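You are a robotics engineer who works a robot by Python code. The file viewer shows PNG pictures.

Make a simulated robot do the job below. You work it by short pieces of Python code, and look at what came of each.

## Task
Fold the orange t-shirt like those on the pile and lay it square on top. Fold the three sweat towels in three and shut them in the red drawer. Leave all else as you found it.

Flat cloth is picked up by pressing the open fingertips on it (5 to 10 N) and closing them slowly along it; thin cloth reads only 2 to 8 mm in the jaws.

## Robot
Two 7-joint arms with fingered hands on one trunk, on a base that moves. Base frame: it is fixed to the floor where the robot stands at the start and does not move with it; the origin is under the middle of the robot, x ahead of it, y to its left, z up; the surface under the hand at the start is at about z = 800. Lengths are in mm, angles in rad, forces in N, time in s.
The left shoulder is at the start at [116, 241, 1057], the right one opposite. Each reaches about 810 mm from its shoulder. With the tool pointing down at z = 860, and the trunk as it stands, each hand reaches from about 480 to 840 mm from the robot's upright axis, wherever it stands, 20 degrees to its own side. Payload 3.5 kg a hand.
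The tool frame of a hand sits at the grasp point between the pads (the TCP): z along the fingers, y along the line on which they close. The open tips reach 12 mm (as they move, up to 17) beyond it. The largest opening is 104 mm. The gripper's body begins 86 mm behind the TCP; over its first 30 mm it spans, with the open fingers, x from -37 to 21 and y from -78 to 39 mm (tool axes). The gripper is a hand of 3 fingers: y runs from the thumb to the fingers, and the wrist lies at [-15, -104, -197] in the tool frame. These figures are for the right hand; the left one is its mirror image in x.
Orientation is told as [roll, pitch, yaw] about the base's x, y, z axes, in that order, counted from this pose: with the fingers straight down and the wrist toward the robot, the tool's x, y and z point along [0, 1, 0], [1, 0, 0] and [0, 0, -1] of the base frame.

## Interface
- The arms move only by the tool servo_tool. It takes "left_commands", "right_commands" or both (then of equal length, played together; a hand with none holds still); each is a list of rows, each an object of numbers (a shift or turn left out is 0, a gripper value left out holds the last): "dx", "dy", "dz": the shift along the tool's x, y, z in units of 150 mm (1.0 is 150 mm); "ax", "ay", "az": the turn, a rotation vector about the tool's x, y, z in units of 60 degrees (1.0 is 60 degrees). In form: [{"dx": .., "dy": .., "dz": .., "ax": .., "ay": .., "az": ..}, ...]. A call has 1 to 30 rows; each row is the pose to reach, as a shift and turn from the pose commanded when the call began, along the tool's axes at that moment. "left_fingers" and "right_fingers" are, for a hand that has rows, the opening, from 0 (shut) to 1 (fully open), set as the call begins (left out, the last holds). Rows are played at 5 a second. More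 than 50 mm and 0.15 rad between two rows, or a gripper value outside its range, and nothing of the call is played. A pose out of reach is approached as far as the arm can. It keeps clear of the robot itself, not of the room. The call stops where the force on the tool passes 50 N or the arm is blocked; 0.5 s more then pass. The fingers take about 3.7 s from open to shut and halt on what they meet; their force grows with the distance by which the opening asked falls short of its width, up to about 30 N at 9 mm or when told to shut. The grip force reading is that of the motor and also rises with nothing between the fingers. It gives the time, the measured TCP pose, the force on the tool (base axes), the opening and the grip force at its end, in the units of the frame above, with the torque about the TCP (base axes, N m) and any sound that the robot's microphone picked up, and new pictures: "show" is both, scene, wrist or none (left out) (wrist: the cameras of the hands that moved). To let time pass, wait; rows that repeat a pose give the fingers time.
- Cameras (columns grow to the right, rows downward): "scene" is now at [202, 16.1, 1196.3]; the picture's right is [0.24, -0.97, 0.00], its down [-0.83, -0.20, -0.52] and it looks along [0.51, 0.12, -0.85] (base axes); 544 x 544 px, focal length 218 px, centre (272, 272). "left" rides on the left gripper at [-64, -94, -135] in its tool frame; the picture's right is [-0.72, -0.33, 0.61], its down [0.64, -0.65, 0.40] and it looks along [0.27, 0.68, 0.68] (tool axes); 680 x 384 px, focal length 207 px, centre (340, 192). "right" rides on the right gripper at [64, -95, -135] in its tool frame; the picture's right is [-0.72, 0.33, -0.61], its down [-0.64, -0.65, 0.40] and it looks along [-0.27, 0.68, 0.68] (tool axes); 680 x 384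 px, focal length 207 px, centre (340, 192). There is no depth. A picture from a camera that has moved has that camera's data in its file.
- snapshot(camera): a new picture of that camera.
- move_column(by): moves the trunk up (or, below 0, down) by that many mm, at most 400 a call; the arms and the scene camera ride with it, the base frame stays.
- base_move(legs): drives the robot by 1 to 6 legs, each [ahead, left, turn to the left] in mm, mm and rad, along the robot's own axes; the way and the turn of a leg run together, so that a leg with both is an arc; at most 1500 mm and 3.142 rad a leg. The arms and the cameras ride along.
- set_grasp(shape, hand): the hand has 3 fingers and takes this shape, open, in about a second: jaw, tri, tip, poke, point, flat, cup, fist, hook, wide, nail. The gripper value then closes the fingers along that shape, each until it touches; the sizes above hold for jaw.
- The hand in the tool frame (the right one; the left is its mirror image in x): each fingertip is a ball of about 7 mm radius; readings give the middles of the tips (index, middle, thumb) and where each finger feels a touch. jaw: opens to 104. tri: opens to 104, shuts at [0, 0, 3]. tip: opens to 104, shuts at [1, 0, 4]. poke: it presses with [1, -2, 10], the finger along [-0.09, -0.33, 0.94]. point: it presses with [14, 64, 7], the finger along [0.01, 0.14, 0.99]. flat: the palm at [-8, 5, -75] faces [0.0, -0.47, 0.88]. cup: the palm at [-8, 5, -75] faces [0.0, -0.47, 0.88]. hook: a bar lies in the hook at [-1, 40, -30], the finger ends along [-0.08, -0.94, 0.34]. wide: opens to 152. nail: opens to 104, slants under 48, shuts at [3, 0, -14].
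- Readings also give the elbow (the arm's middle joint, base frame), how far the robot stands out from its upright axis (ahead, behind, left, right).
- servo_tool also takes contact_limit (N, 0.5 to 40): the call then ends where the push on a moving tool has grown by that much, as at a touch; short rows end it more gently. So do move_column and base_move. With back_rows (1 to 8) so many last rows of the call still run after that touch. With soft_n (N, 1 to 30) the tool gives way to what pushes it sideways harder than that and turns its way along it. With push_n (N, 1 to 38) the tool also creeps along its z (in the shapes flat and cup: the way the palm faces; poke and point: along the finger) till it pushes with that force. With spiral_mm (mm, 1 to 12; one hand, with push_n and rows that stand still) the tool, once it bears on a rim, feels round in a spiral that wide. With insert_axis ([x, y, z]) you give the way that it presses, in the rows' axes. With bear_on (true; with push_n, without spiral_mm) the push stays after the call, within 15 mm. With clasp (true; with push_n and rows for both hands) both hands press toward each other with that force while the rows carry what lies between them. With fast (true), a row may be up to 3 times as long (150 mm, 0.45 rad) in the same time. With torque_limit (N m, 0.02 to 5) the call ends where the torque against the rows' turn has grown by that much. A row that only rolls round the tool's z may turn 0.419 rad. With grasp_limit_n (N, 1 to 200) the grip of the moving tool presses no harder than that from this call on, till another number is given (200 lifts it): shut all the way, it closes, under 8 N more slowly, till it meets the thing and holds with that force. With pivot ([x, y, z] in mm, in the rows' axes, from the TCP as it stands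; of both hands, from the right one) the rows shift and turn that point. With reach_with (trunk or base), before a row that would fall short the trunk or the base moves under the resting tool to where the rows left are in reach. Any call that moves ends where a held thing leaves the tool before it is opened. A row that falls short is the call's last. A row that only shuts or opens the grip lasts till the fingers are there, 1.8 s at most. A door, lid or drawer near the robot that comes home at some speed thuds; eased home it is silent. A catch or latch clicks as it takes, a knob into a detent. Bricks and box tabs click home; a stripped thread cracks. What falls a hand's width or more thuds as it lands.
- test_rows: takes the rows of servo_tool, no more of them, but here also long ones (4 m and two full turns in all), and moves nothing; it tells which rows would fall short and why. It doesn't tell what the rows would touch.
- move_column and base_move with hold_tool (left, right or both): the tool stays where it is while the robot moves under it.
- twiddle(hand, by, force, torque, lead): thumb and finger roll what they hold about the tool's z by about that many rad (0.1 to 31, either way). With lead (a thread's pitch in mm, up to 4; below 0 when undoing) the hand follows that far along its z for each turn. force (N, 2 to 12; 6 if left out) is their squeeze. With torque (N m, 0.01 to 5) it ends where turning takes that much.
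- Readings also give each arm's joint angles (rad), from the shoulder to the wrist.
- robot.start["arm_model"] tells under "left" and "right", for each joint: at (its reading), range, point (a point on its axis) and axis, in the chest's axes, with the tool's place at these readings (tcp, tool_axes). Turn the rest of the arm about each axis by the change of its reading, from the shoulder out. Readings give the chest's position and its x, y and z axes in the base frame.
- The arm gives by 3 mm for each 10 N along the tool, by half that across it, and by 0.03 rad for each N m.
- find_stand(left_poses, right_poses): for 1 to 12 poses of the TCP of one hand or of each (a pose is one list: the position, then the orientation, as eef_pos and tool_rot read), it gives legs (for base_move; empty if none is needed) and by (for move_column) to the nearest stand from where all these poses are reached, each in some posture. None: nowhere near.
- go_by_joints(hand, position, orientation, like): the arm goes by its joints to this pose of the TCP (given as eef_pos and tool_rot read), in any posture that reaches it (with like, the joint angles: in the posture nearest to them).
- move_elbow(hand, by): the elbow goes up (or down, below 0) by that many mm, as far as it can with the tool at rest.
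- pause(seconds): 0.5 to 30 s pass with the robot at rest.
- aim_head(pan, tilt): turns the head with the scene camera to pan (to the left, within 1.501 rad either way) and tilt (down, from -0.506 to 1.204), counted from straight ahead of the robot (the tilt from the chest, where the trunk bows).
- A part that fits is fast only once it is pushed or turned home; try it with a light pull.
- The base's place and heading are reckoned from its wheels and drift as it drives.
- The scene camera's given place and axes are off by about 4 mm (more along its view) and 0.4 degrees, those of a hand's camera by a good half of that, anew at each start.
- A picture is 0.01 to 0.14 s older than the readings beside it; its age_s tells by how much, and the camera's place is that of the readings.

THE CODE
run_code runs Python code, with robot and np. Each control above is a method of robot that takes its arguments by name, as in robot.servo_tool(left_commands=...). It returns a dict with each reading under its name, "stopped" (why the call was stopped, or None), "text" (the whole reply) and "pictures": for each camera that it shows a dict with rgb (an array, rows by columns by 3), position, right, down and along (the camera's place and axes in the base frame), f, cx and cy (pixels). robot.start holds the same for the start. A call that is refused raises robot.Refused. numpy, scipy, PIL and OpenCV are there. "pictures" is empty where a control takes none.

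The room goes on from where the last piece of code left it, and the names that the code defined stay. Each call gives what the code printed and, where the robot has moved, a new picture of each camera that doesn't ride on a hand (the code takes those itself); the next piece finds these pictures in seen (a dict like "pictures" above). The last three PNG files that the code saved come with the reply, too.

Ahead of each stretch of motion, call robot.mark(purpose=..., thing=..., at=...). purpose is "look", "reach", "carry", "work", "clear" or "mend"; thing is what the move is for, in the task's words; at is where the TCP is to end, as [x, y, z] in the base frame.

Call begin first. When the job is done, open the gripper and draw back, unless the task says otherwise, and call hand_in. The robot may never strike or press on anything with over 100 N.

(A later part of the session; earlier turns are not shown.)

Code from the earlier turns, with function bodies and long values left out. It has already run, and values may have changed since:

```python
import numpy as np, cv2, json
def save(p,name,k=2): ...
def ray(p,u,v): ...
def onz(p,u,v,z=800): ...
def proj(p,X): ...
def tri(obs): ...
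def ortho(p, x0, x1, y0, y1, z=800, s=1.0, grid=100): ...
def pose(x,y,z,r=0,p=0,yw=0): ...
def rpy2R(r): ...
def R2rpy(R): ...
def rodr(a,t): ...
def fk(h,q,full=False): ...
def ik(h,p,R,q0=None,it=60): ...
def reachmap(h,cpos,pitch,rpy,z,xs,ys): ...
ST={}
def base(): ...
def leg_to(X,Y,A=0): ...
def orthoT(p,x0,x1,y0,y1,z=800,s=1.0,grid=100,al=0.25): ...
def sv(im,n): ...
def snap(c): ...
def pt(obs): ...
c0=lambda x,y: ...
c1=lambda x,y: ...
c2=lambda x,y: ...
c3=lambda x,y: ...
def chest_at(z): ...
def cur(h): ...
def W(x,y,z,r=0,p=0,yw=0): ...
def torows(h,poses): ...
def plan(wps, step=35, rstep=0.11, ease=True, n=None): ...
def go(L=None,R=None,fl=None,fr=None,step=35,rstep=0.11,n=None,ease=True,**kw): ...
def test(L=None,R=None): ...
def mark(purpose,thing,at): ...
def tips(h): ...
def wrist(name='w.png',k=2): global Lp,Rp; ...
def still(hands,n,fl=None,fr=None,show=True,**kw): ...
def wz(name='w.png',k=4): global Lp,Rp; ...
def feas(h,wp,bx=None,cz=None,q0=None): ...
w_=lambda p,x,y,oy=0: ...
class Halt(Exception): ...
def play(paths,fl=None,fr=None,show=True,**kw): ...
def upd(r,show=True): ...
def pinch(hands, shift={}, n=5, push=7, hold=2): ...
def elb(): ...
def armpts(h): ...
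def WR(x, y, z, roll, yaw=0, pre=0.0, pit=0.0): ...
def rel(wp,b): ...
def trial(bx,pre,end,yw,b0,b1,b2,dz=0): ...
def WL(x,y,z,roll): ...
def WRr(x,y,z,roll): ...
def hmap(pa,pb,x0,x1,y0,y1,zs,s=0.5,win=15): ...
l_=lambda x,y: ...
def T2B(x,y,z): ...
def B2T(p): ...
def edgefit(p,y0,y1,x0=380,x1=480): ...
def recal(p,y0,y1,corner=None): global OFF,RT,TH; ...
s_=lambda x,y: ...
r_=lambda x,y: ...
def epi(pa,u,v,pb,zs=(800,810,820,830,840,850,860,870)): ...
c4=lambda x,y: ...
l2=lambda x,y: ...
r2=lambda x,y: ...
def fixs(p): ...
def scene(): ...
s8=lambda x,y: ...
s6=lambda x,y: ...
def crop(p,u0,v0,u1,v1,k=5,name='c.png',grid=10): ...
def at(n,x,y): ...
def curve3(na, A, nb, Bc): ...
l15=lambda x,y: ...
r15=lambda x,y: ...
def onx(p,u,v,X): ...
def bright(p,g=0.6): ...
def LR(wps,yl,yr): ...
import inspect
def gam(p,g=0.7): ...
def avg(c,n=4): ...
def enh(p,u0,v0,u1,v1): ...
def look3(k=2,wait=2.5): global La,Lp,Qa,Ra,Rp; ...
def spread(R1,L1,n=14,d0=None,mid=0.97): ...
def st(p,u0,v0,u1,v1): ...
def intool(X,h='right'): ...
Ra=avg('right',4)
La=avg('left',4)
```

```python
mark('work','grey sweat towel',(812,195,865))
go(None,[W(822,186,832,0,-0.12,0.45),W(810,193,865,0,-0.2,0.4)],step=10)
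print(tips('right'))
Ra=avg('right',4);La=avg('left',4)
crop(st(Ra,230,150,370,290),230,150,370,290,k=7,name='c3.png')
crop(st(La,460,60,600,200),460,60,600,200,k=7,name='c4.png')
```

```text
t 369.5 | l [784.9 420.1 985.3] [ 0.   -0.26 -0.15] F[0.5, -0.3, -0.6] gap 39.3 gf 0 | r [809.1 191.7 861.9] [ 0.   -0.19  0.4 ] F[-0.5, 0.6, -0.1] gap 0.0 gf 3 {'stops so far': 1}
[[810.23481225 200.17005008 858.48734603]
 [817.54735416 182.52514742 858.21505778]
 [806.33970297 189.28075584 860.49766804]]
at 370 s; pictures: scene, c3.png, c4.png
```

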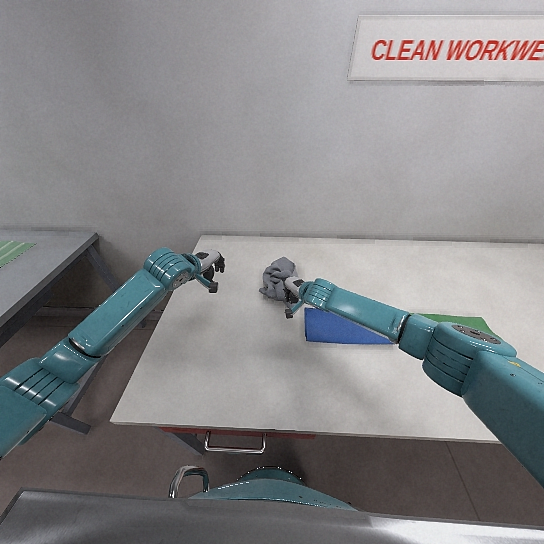

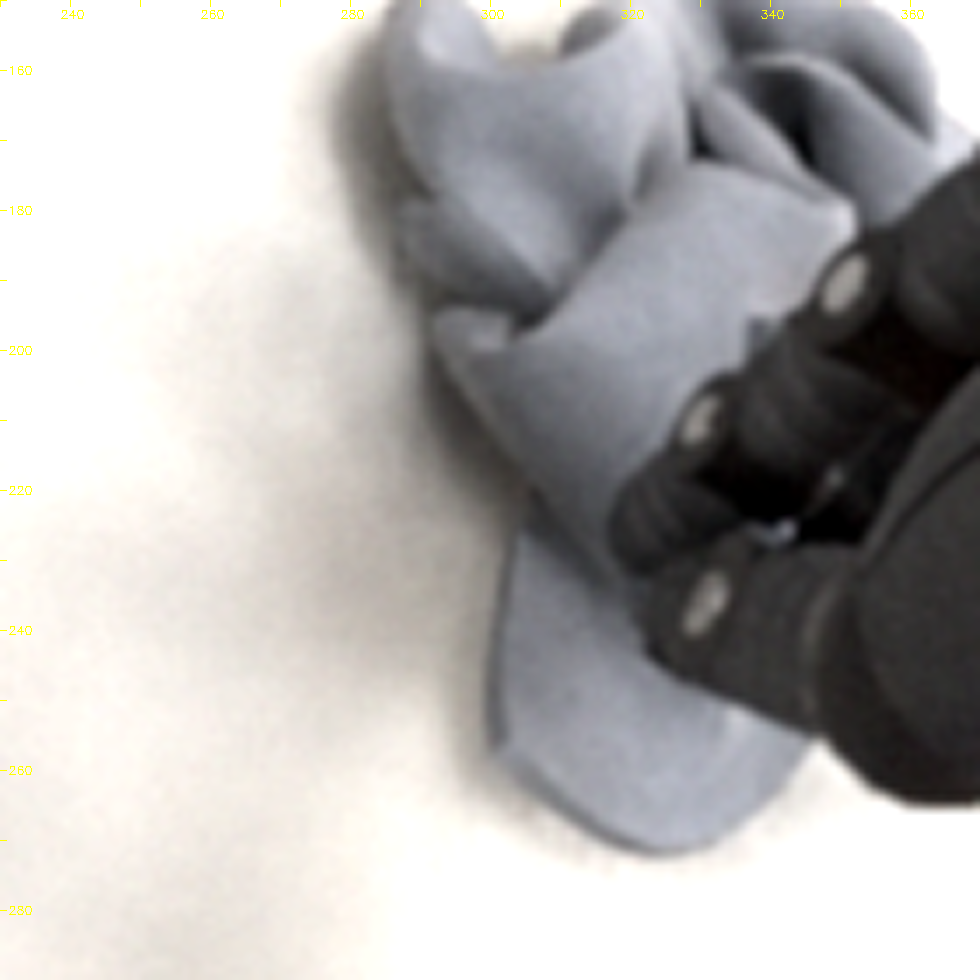

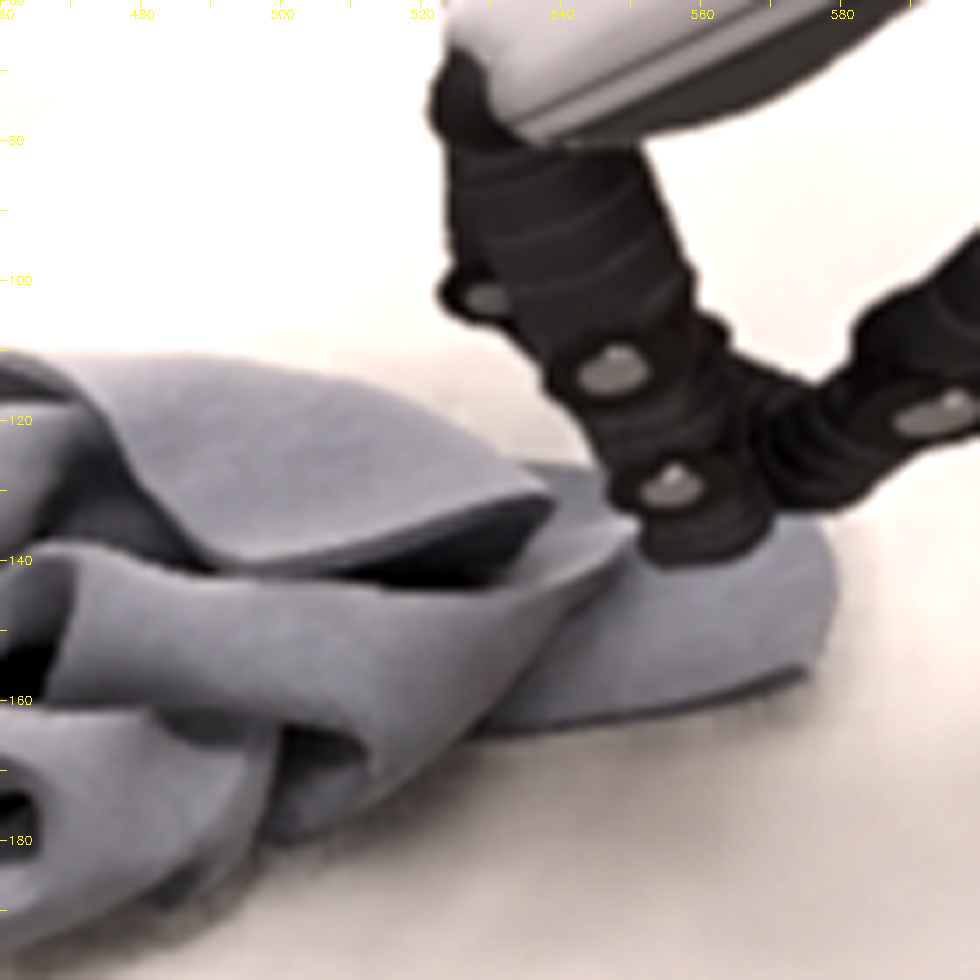

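```python
Rw=[W(835,203,872,0,-0.6,-0.15)]
test(None,Rw+[W(893,198,840,0,-0.65,-0.15)])
mark('mend','grey sweat towel',(890,200,842))
go(None,Rw,fr=0.36,n=7)
print(tips('right'))
Ra=avg('right',6);La=avg('left',4);Qa=avg('scene',4)
crop(st(Ra,230,150,370,290),230,150,370,290,k=7,name='c3.png')
crop(st(La,440,80,600,200),440,80,600,200,k=7,name='c4.png')
print(elb())
```

```text
right hand would fall short: row 2 (row 2: the arm is stretched; short by 32.0 mm and 0.017 rad; the last pose is in reach with the trunk moved by -100.0 mm; with reach_with the robot looks for a place from which the rows are in reach)
right fingertips at the last pose, as now bent (base frame): [[898.0, -153.0, 839.0], [887.0, -168.0, 839.0], [886.0, -155.0, 837.0]]
t 371.4 | l [784.8 420.  985.4] [ 0.   -0.26 -0.15] F[0.6, 0.0, -0.2] gap 39.3 gf 0 | r [834.9 202.9 872.1] [ 0.   -0.6  -0.15] F[-1.1, 1.8, 1.6] gap 36.8 gf 0 {'stops so far': 1}
[[859.39036676 205.17415619 883.47620334]
 [857.33277017 187.98746261 883.12426562]
 [815.15899246 206.17904919 854.77662638]]
left elbow [ 413.  607. 1078.] [0.667, 0.529, -0.625, 1.74, 0.339, -1.112, 0.543]
right elbow [ 459.   27. 1078.] [0.841, -0.038, -1.269, 0.852, -0.62, -0.993, 1.728]
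None
at 371 s; pictures: scene, c3.png, c4.png
```

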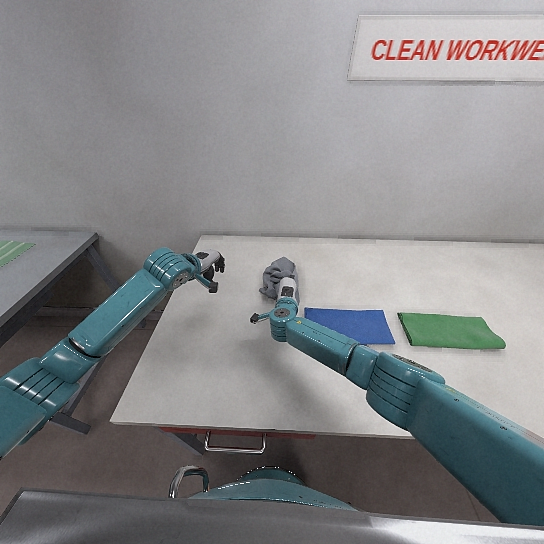

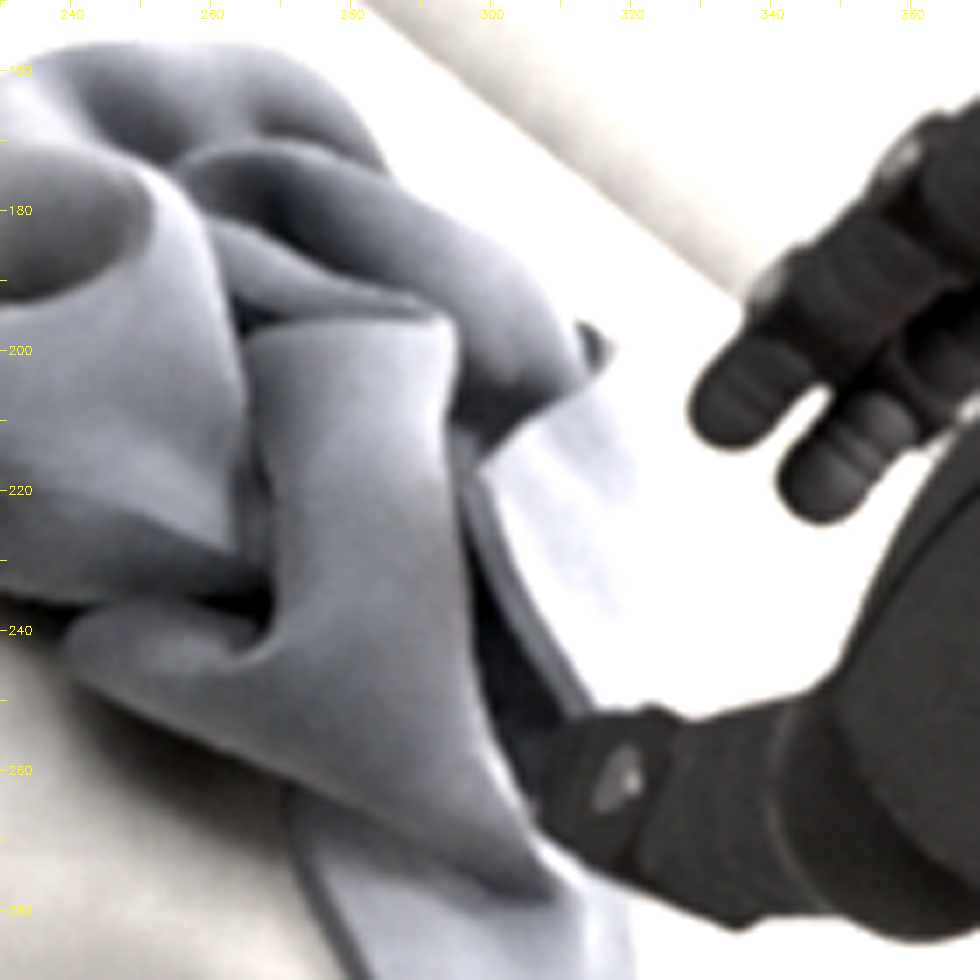

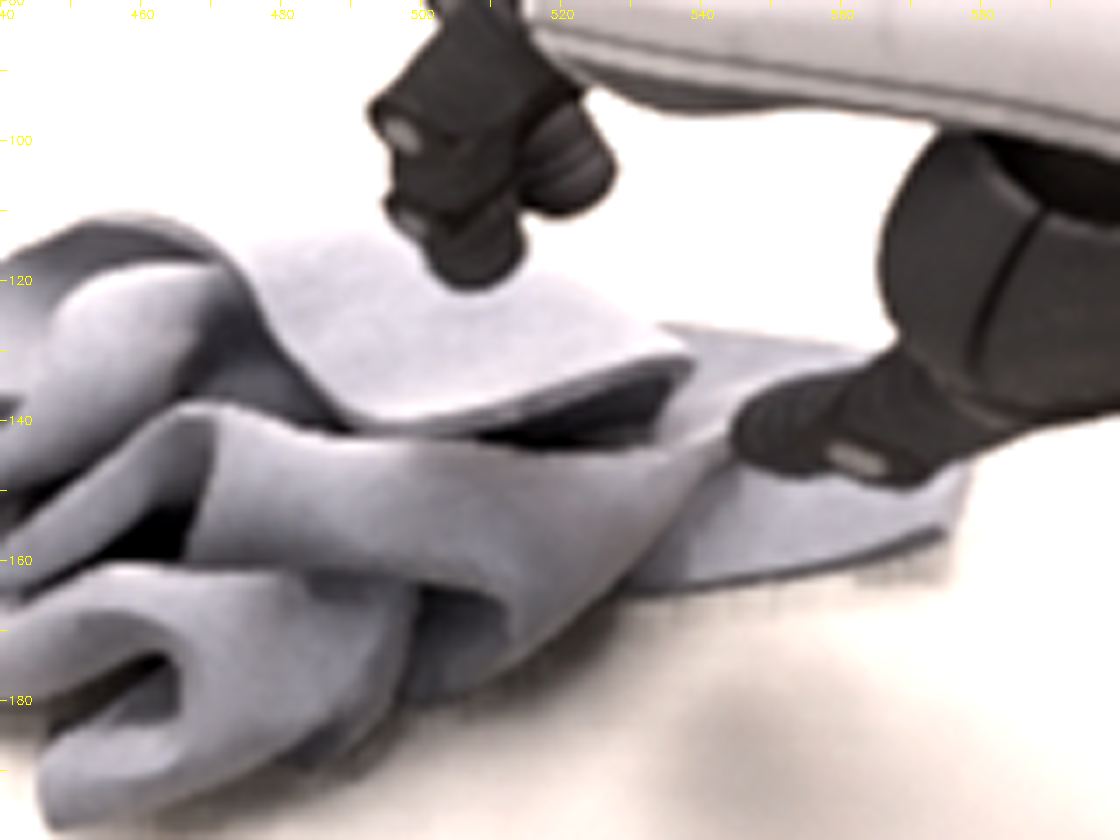

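```python
print('K',pt([at('c3',477,468),at('c4',345,415)]))
print('edge',curve3('c3',[(490,510),(520,580),(555,645),(590,700)],'c4',[(345,415),(400,422),(480,408),(560,382),(640,355),(690,355)]))
print('short',curve3('c3',[(520,432),(560,400),(600,370)],'c4',[(345,415),(300,365),(265,310),(235,260),(190,228)]))
print('crest',curve3('c3',[(450,330),(448,450),(463,580),(475,700),(505,790)],'c4',[(195,405),(260,420),(330,438),(450,445),(560,452),(660,448),(725,430)]))
for yw in (-0.15,0.1,0.3):
  for p in (-0.6,-0.8):
    print(yw,p,feas('right',[W(888,200,842,0,p,yw)]),feas('right',[W(888,200,842,0,p,yw)],cz=1230),feas('right',[W(888,200,842,0,p,yw)],bx=(200,330)))
```

```text
K (array([885.4, 215. , 843.4]), [array([0.4, 0.1]), array([-0.2,  0.3])])
edge [([874.0, 214.0, 844.0], 0.0), ([867.0, 206.0, 841.0], 0.1), ([863.0, 197.0, 838.0], 0.2), ([858.0, 189.0, 836.0], 0.2)]
short [([896.0, 210.0, 847.0], 0.0), ([906.0, 205.0, 852.0], 0.0), ([915.0, 200.0, 858.0], 0.0)]
crest [([913.0, 225.0, 849.0], 1.0), ([893.0, 218.0, 840.0], 0.0), ([873.0, 210.0, 833.0], 0.0), ([861.0, 200.0, 825.0], 0.0), ([847.0, 195.0, 824.0], 0.2)]
-0.15 -0.6 NO(30) ok(0.71) ok(0.42)
-0.15 -0.8 NO(43) ok(0.54) NO(14)
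0.1 -0.6 NO(18) ok(0.89) ok(0.58)
0.1 -0.8 NO(37) ok(0.79) NO(3)
0.3 -0.6 NO(11) ok(0.91) ok(0.47)
0.3 -0.8 NO(37) ok(0.82) NO(13)
at 371 s; pictures: none, as the robot has not moved
```

```python
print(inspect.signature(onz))
for z in (800,730,600,400,300): print(z,B2T(onz(Qa,270,467,z)).round(),B2T(onz(Qa,235,451,z)).round())
print(ST['stands out'])
crop(Qa,140,410,380,520,k=5,name='c2.png')
for b in [(200,335),(210,335),(200,360)]:
    print(b,feas('right',[W(888,200,850,0,-0.8,0.1)],bx=b),feas('right',[W(888,200,850,0,-0.75,0.15)],bx=b))
```

```text
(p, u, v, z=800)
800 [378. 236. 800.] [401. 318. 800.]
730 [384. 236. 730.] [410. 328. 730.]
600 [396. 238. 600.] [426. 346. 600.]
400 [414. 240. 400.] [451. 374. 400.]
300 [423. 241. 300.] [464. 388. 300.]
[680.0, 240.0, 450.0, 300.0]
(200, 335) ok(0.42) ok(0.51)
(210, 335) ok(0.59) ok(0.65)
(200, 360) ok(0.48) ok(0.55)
at 371 s; pictures: c2.png
```

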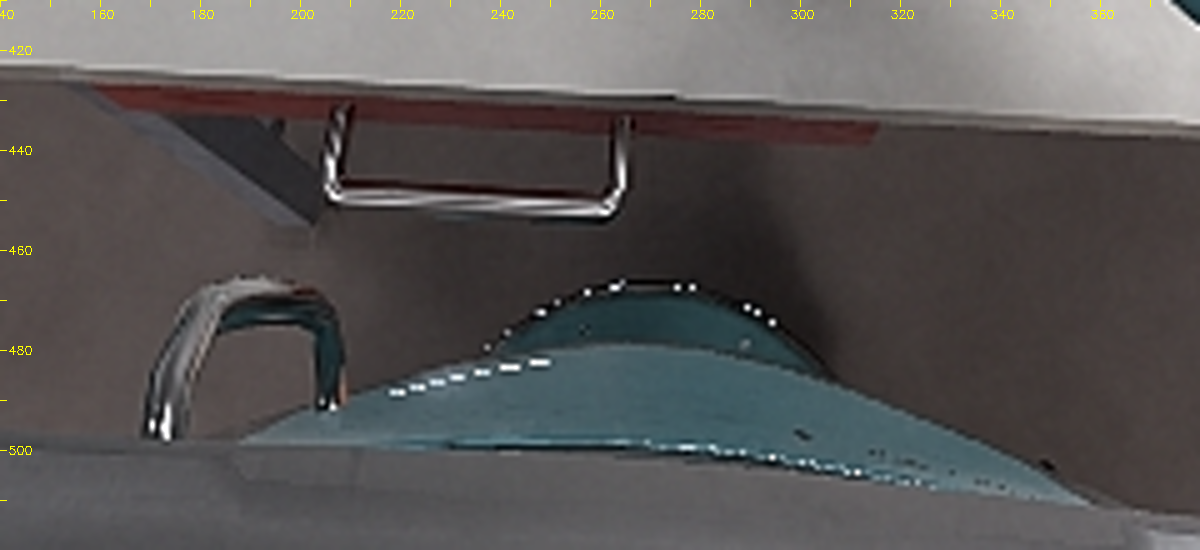

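```python
upd(robot.base_move(legs=[leg_to(205,335,0)],hold_tool='right'))
print(base(),elb())
Ra=avg('right',6);La=avg('left',4);Qa=avg('scene',4)
crop(st(Ra,230,150,370,290),230,150,370,290,k=7,name='c5.png')
u,v=np.array(proj(La,T2B(870,200,840))).ravel()[:2].astype(int);print(u,v)
u0,v0=u-70,max(0,v-55)
crop(st(La,u0,v0,u0+130,v0+110),u0,v0,u0+130,v0+110,k=8,name='c6.png')
```

```text
t 374.1 | l [792.7 527.3 984.7] [ 0.   -0.26 -0.15] F[0.8, 0.2, -0.3] gap 39.3 gf 0 | r [835.3 206.4 872.5] [ 0.   -0.6  -0.15] F[-1.0, 2.1, 1.1] gap 36.8 gf 0 {'stops so far': 1}
left elbow [ 420.  714. 1078.] [0.665, 0.529, -0.625, 1.738, 0.339, -1.11, 0.543]
right elbow [ 451.   34. 1069.] [0.78, 0.295, -1.239, 1.194, -0.564, -0.972, 1.681]
[205.92468209 334.1630797    0.00075264] None
580 73
at 374 s; pictures: scene, c5.png, c6.png
```

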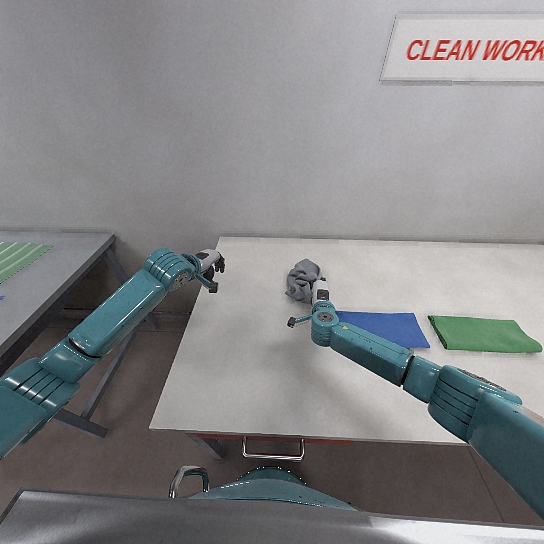

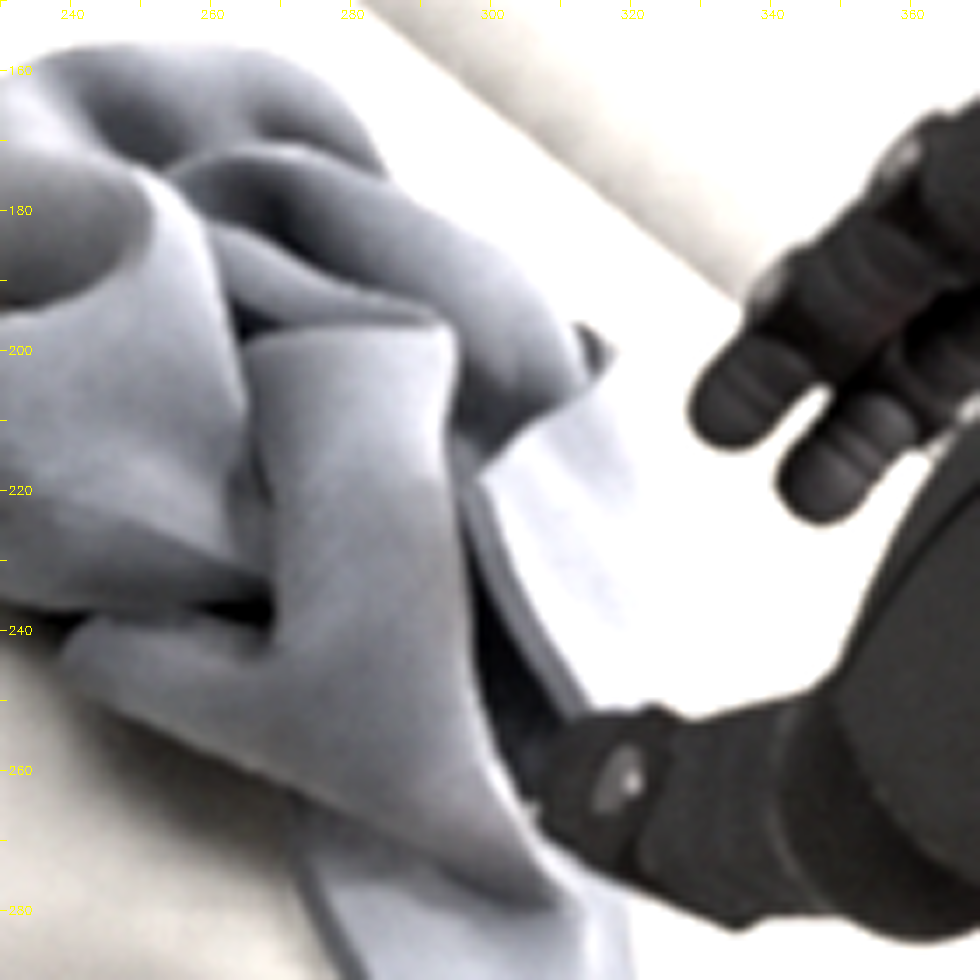

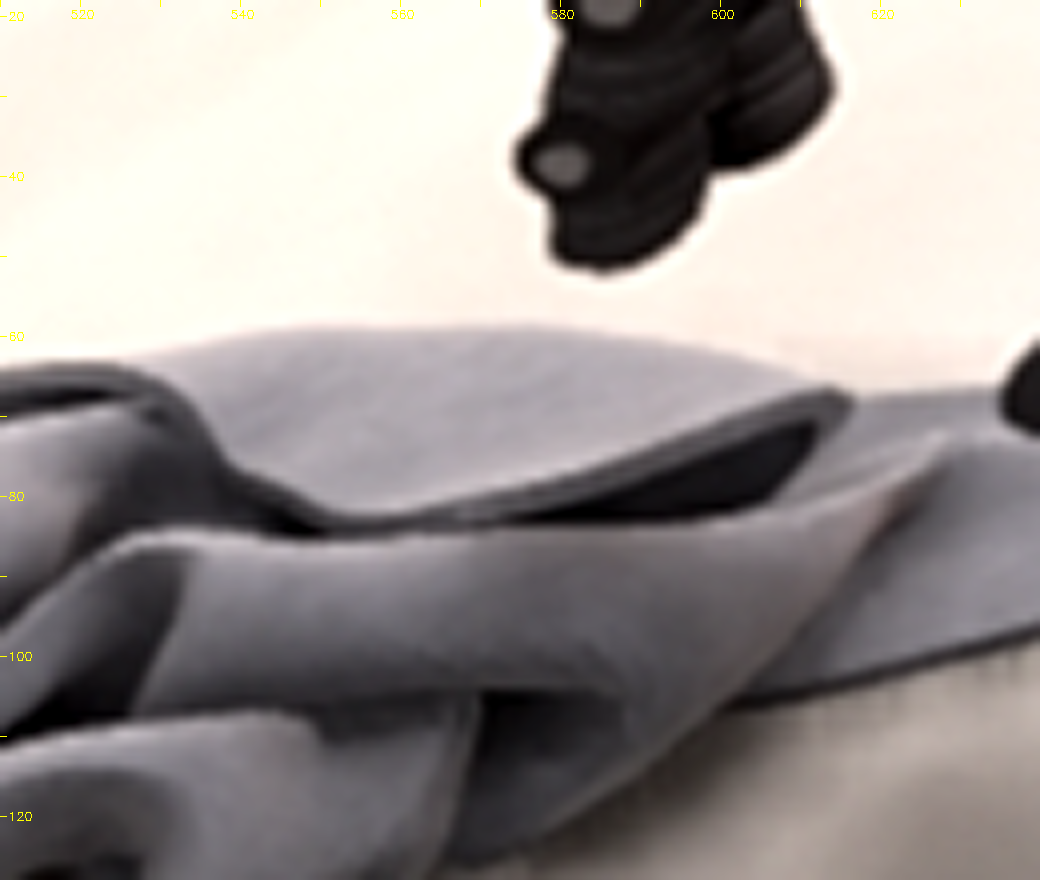

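```python
print('K',pt([at('c5',477,470),at('c6',335,520)]))
print('edge',curve3('c5',[(490,510),(520,580),(555,645),(590,700)],'c6',[(335,520),(420,515),(520,500),(620,472),(720,435),(830,398)]))
print('crest',curve3('c5',[(448,450),(463,580),(475,700),(505,790)],'c6',[(140,535),(300,540),(500,530),(700,520),(820,495),(940,440)]))
def bythumb(x,y,z,p,yw,half=27.5,h='right'):
    Rg=rpy2R([0,p,yw]);return (np.array([x,y,z])-Rg@np.array([0,-half,2.5]),Rg)
Rw=[bythumb(836,197,838,-0.75,0.1),bythumb(853,198,829,-0.75,0.1),bythumb(878,201,829,-0.75,0.1)]
print([w[0].round() for w in Rw]);test(None,Rw)
```

```text
K (array([890. , 216.8, 841.5]), [array([ 0.3, -0.1]), array([-0.1,  0.2])])
edge [([898.0, 207.0, 833.0], 0.0), ([853.0, 216.0, 848.0], 0.0), ([850.0, 207.0, 845.0], 0.0), ([843.0, 202.0, 845.0], 0.0)]
crest [([864.0, 232.0, 853.0], 0.0), ([849.0, 224.0, 847.0], 0.0), ([848.0, 211.0, 834.0], 1.0), ([864.0, 188.0, 813.0], 0.0)]
[array([854., 199., 859.]), array([871., 200., 850.]), array([896., 203., 850.])]
every row is in reach
right fingertips at the last pose, as now bent (base frame): [[916.0, -153.0, 865.0], [911.0, -169.0, 865.0], [876.0, -147.0, 829.0]]
at 374 s; pictures: scene
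```

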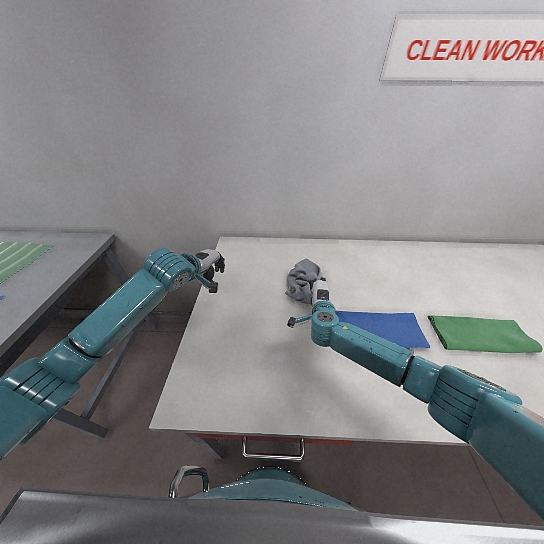

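```python
Rw=[bythumb(836,199,838,-0.75,0.1),bythumb(853,199.5,828,-0.75,0.1),bythumb(877,202,828,-0.75,0.1)]
go(None,Rw,fr=0.4,step=12)
print(tips('right'),elb())
Ra=avg('right',6);La=avg('left',4)
crop(st(Ra,250,160,370,280),250,160,370,280,k=8,name='c5.png')
crop(st(La,u0,v0,u0+130,v0+110),u0,v0,u0+130,v0+110,k=8,name='c6.png')
```

```text
t 376.3 | l [792.3 526.3 985.2] [ 0.   -0.26 -0.15] F[0.3, 0.5, -0.1] gap 39.3 gf 0 | r [895.  203.5 849.3] [ 0.   -0.75  0.1 ] F[-2.1, 2.4, 2.3] gap 40.0 gf 0 {'stops so far': 1}
left elbow [ 420.  713. 1078.] [0.665, 0.529, -0.625, 1.738, 0.339, -1.11, 0.543]
right elbow [ 475.   82. 1085.] [0.885, 0.136, -1.349, 0.555, -1.278, -0.532, 2.477]
[[917.79780531 211.99107909 866.14313791]
 [918.93555542 194.81729735 865.77334687]
 [876.20993389 201.20946484 827.0791424 ]] None
at 376 s; pictures: scene, c5.png, c6.png
```

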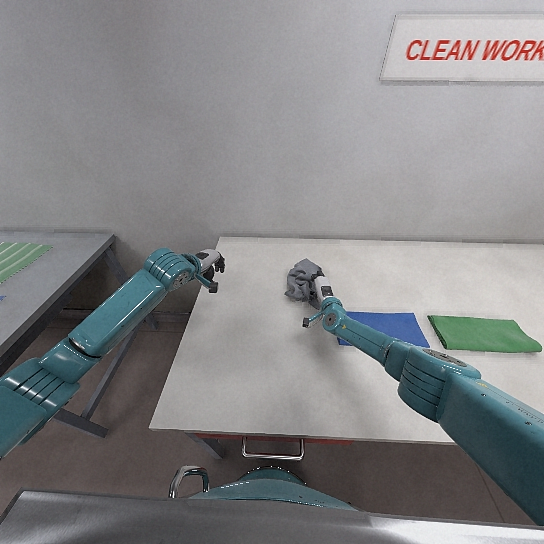

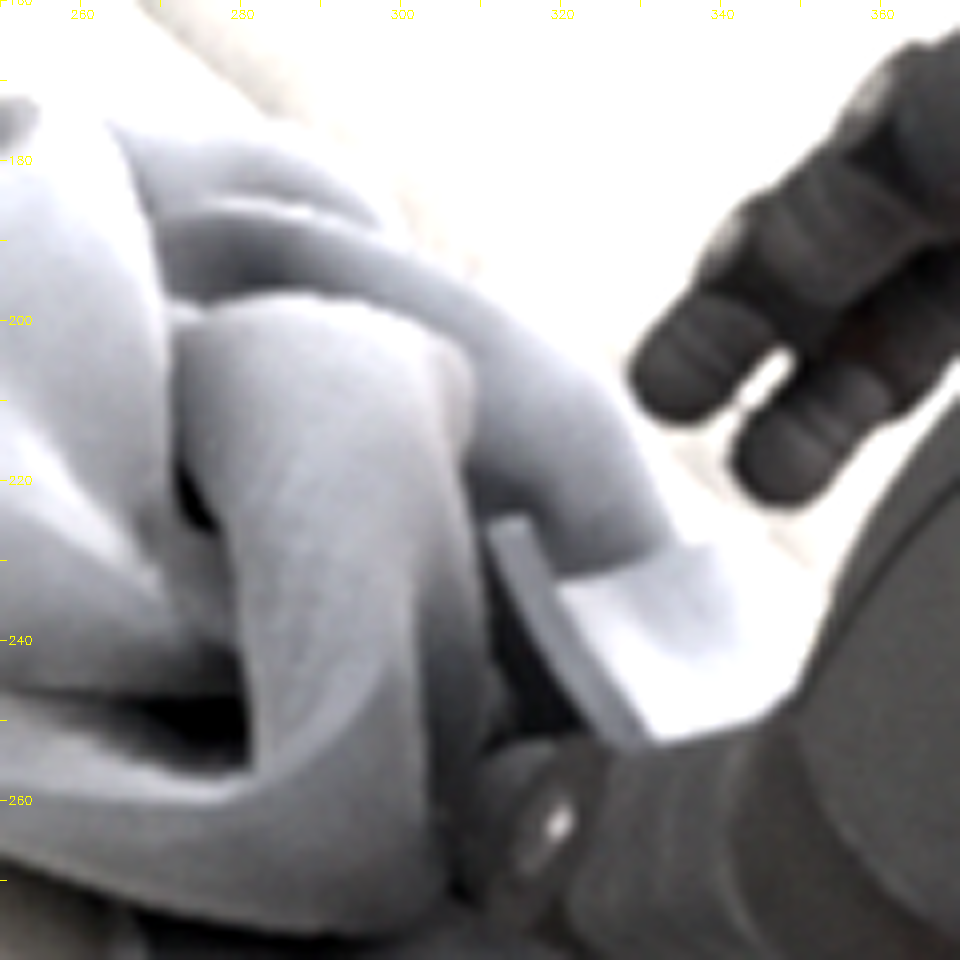

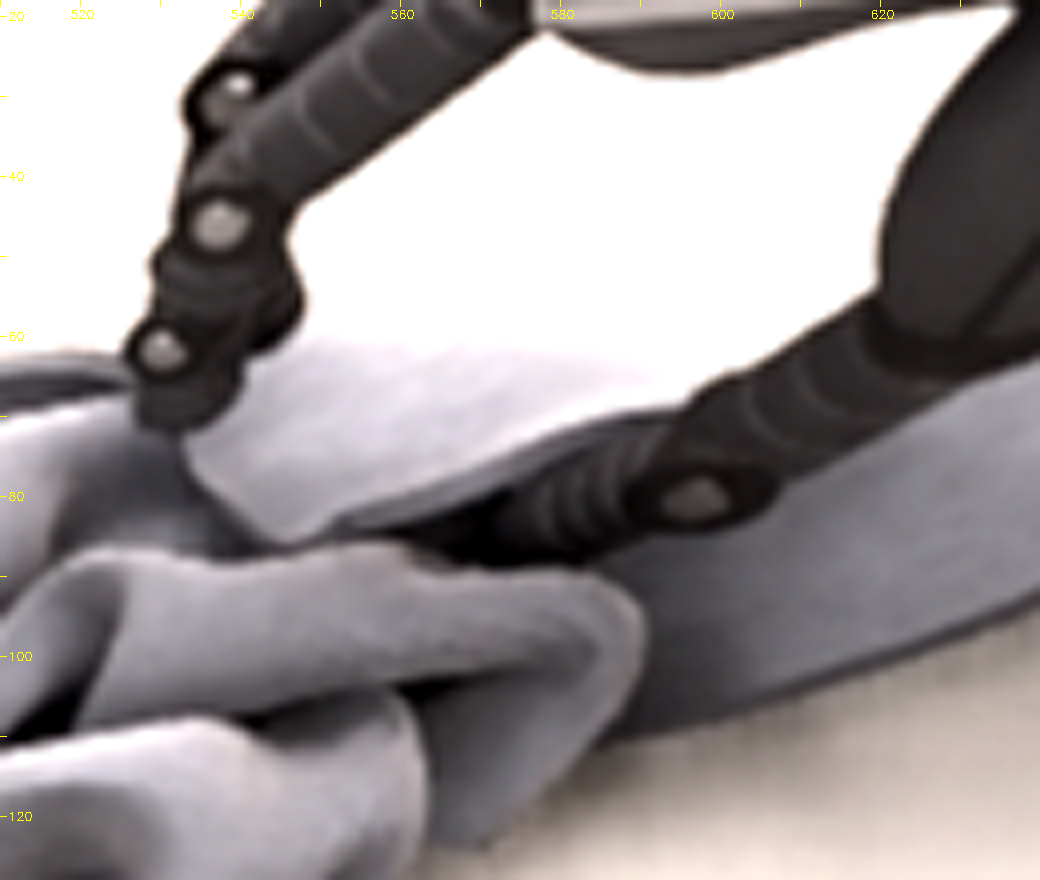

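```python
X,e=pt([at('c5',508,522),at('c6',328,522)]);print('K',X,e,intool(X))
for X,e in curve3('c5',[(540,580),(580,650),(630,730)],'c6',[(328,522),(400,500),(480,470),(560,435),(620,418),(670,415)]): print(X,e,intool(X))
X,e=pt([at('c5',555,580),at('c6',285,543)]);print('lobe',X,e,intool(X))
X,e=pt([at('c5',510,800),at('c6',520,510)]);print('thumb',X,e,intool(X))
```

```text
K [886.8 220.6 845.4] [array([ 0.7, -0.1]), array([-0.1,  0.4])] [17.8 -7.4 -1.5]
[886.0, 215.0, 843.0] 0.0 [ 12.3 -10.   -0.7]
[881.0, 209.0, 841.0] 0.0 [  6.9 -15.4  -3. ]
[876.0, 201.0, 840.0] 0.0 [ -0.6 -20.3  -6.3]
lobe [899.2 212.7 838.3] [array([-3.4,  0.4]), array([ 0.8, -2.3])] [ 8.7 -3.8 11.6]
thumb [873.5 204.6 830. ] [array([ 2.6, -0.6]), array([-0.5,  1.6])] [  3.3 -28.7  -0.4]
at 376 s; pictures: none, as the robot has not moved
```

```python
G,Rg=cur('right');d=np.array([-1.5,0,-5.])
play({'right':[(G+d*min(1,(i+1)/6),Rg) for i in range(9)]},fr=0)
print([intool(t) for t in tips('right')])
Ra=avg('right',4);La=avg('left',4)
crop(st(Ra,250,160,370,280),250,160,370,280,k=8,name='c5.png')
crop(st(La,u0,v0,u0+130,v0+110),u0,v0,u0+130,v0+110,k=8,name='c6.png')
```

```text
t 380.1 | l [792.2 526.4 985.2] [ 0.   -0.26 -0.15] F[0.4, 0.4, -0.5] gap 39.3 gf 0 | r [893.7 202.9 844.3] [ 0.   -0.75  0.1 ] F[-1.6, 3.0, 2.7] gap 0.0 gf 30 {'stops so far': 1}
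[array([5.7, 3.7, 4.2]), array([-10.5,   3. ,   4.3]), array([ 0.4, -8.1,  4.3])]
at 380 s; pictures: scene, c5.png, c6.png
```

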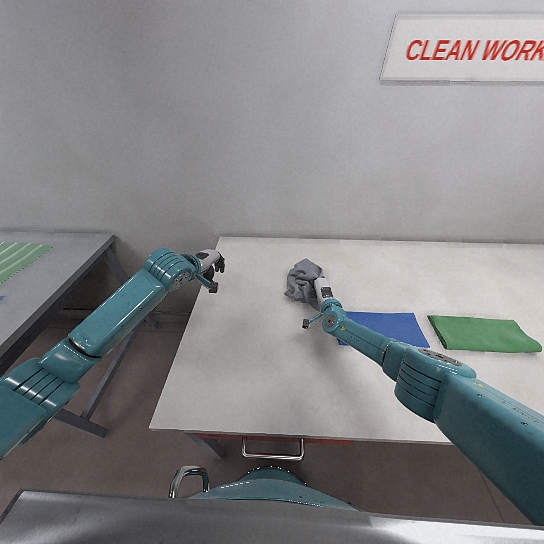

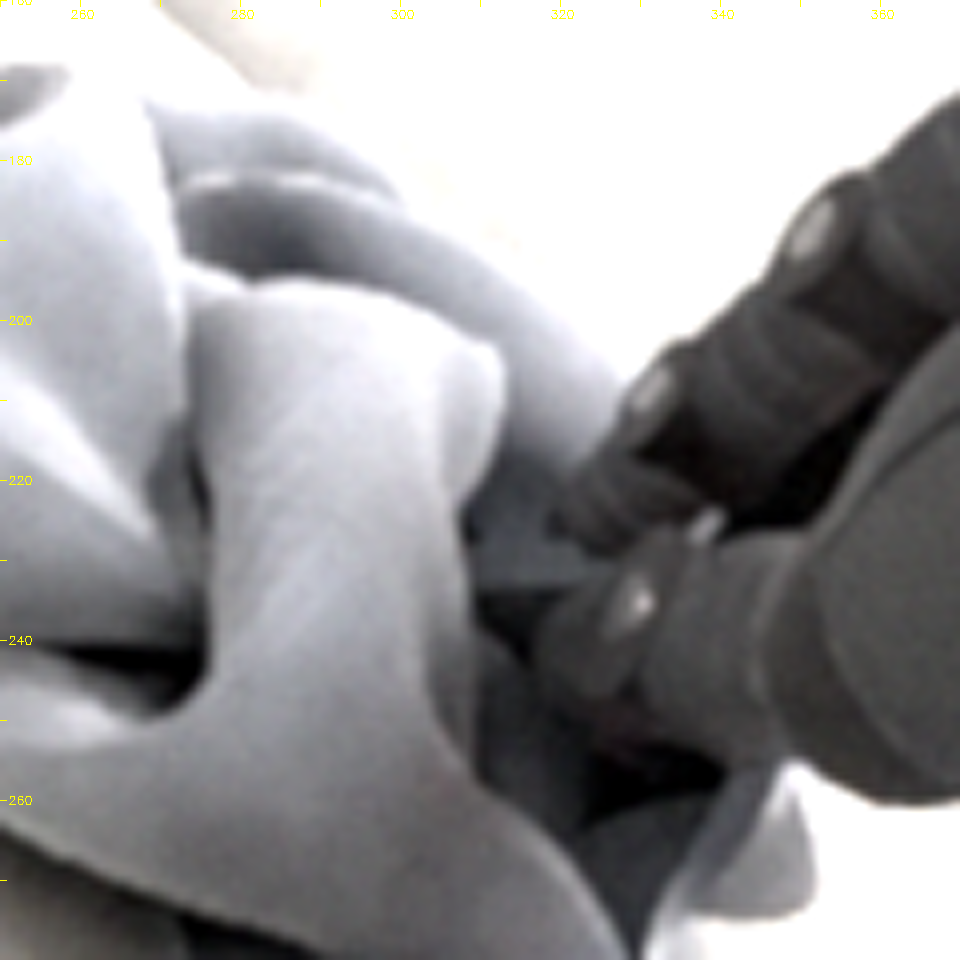

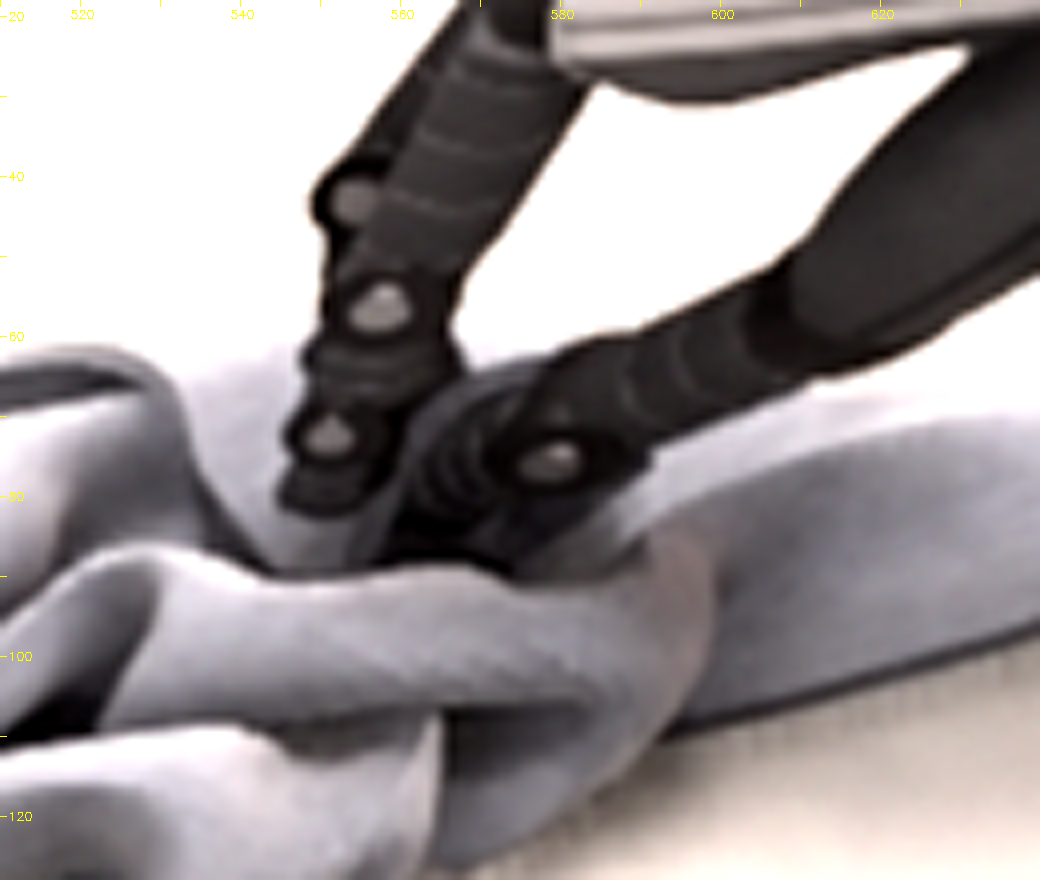

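```python
Rw=[W(880,210,900,0.15,-0.65,0.1),W(845,235,1000,0.5,-0.45,0.05),W(800,260,1130,0.9,-0.25,-0.1),W(735,275,1280,1.2,-0.1,-0.25)]
print(feas('right',Rw));test(None,Rw)
Lw=[W(780,530,990,0,-0.25,-0.1),W(740,535,1010,-0.25,-0.2,0.0),W(690,530,1040,-0.5,-0.1,0.15),W(630,510,1070,-0.75,0,0.3)]
print(feas('left',Lw));test(Lw,Rw)
```

```text
ok(1.02) ok(1.42) ok(1.74) ok(2.10)
every row is in reach
right fingertips at the last pose, as now bent (base frame): [[779.0, -21.0, 1284.0], [776.0, -25.0, 1268.0], [768.0, -15.0, 1278.0]]
ok(1.78) ok(1.95) ok(2.15) ok(2.42)
every row is in reach
left fingertips at the last pose, as now bent (base frame): [[788.0, 223.0, 1071.0], [790.0, 235.0, 1059.0], [736.0, 233.0, 1068.0]]
right fingertips at the last pose, as now bent (base frame): [[779.0, -21.0, 1284.0], [776.0, -25.0, 1268.0], [768.0, -15.0, 1278.0]]
at 380 s; pictures: scene
```

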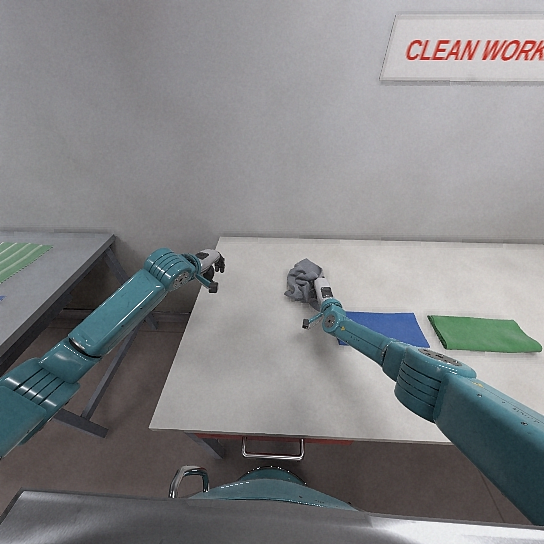

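```python
mark('work','grey sweat towel',(735,275,1280))
go(Lw,Rw,step=26)
look3(wait=2.5)
u,v=np.array(proj(Qa,T2B(735,280,1040))).ravel()[:2].astype(int)
crop(gam(Qa,0.9),u-70,v-90,u+70,v+75,k=6,name='c2.png')
print(elb(),[intool(t) for t in tips('right')])
```

```text
t 384.8 | l [ 629.7  509.9 1070. ] [-0.75  0.    0.3 ] F[0.0, 0.8, 0.4] gap 39.3 gf 0 | r [ 735.4  276.2 1279.5] [ 1.2  -0.1  -0.25] F[-1.4, 4.4, 1.4] gap 0.0 gf 29 {'stops so far': 1}
left elbow [ 299.  747. 1043.] [0.154, 0.614, -0.11, 2.438, 0.628, -1.333, 1.204]
right elbow [ 458. -125. 1274.] [1.541, 0.909, -1.314, 2.117, 0.648, -0.71, 2.236]
None [array([5.7, 3.7, 4.2]), array([-10.6,   1.5,   4.8]), array([-0.7, -7.2,  4.5])]
at 388 s; pictures: scene, w.png, c2.png
```

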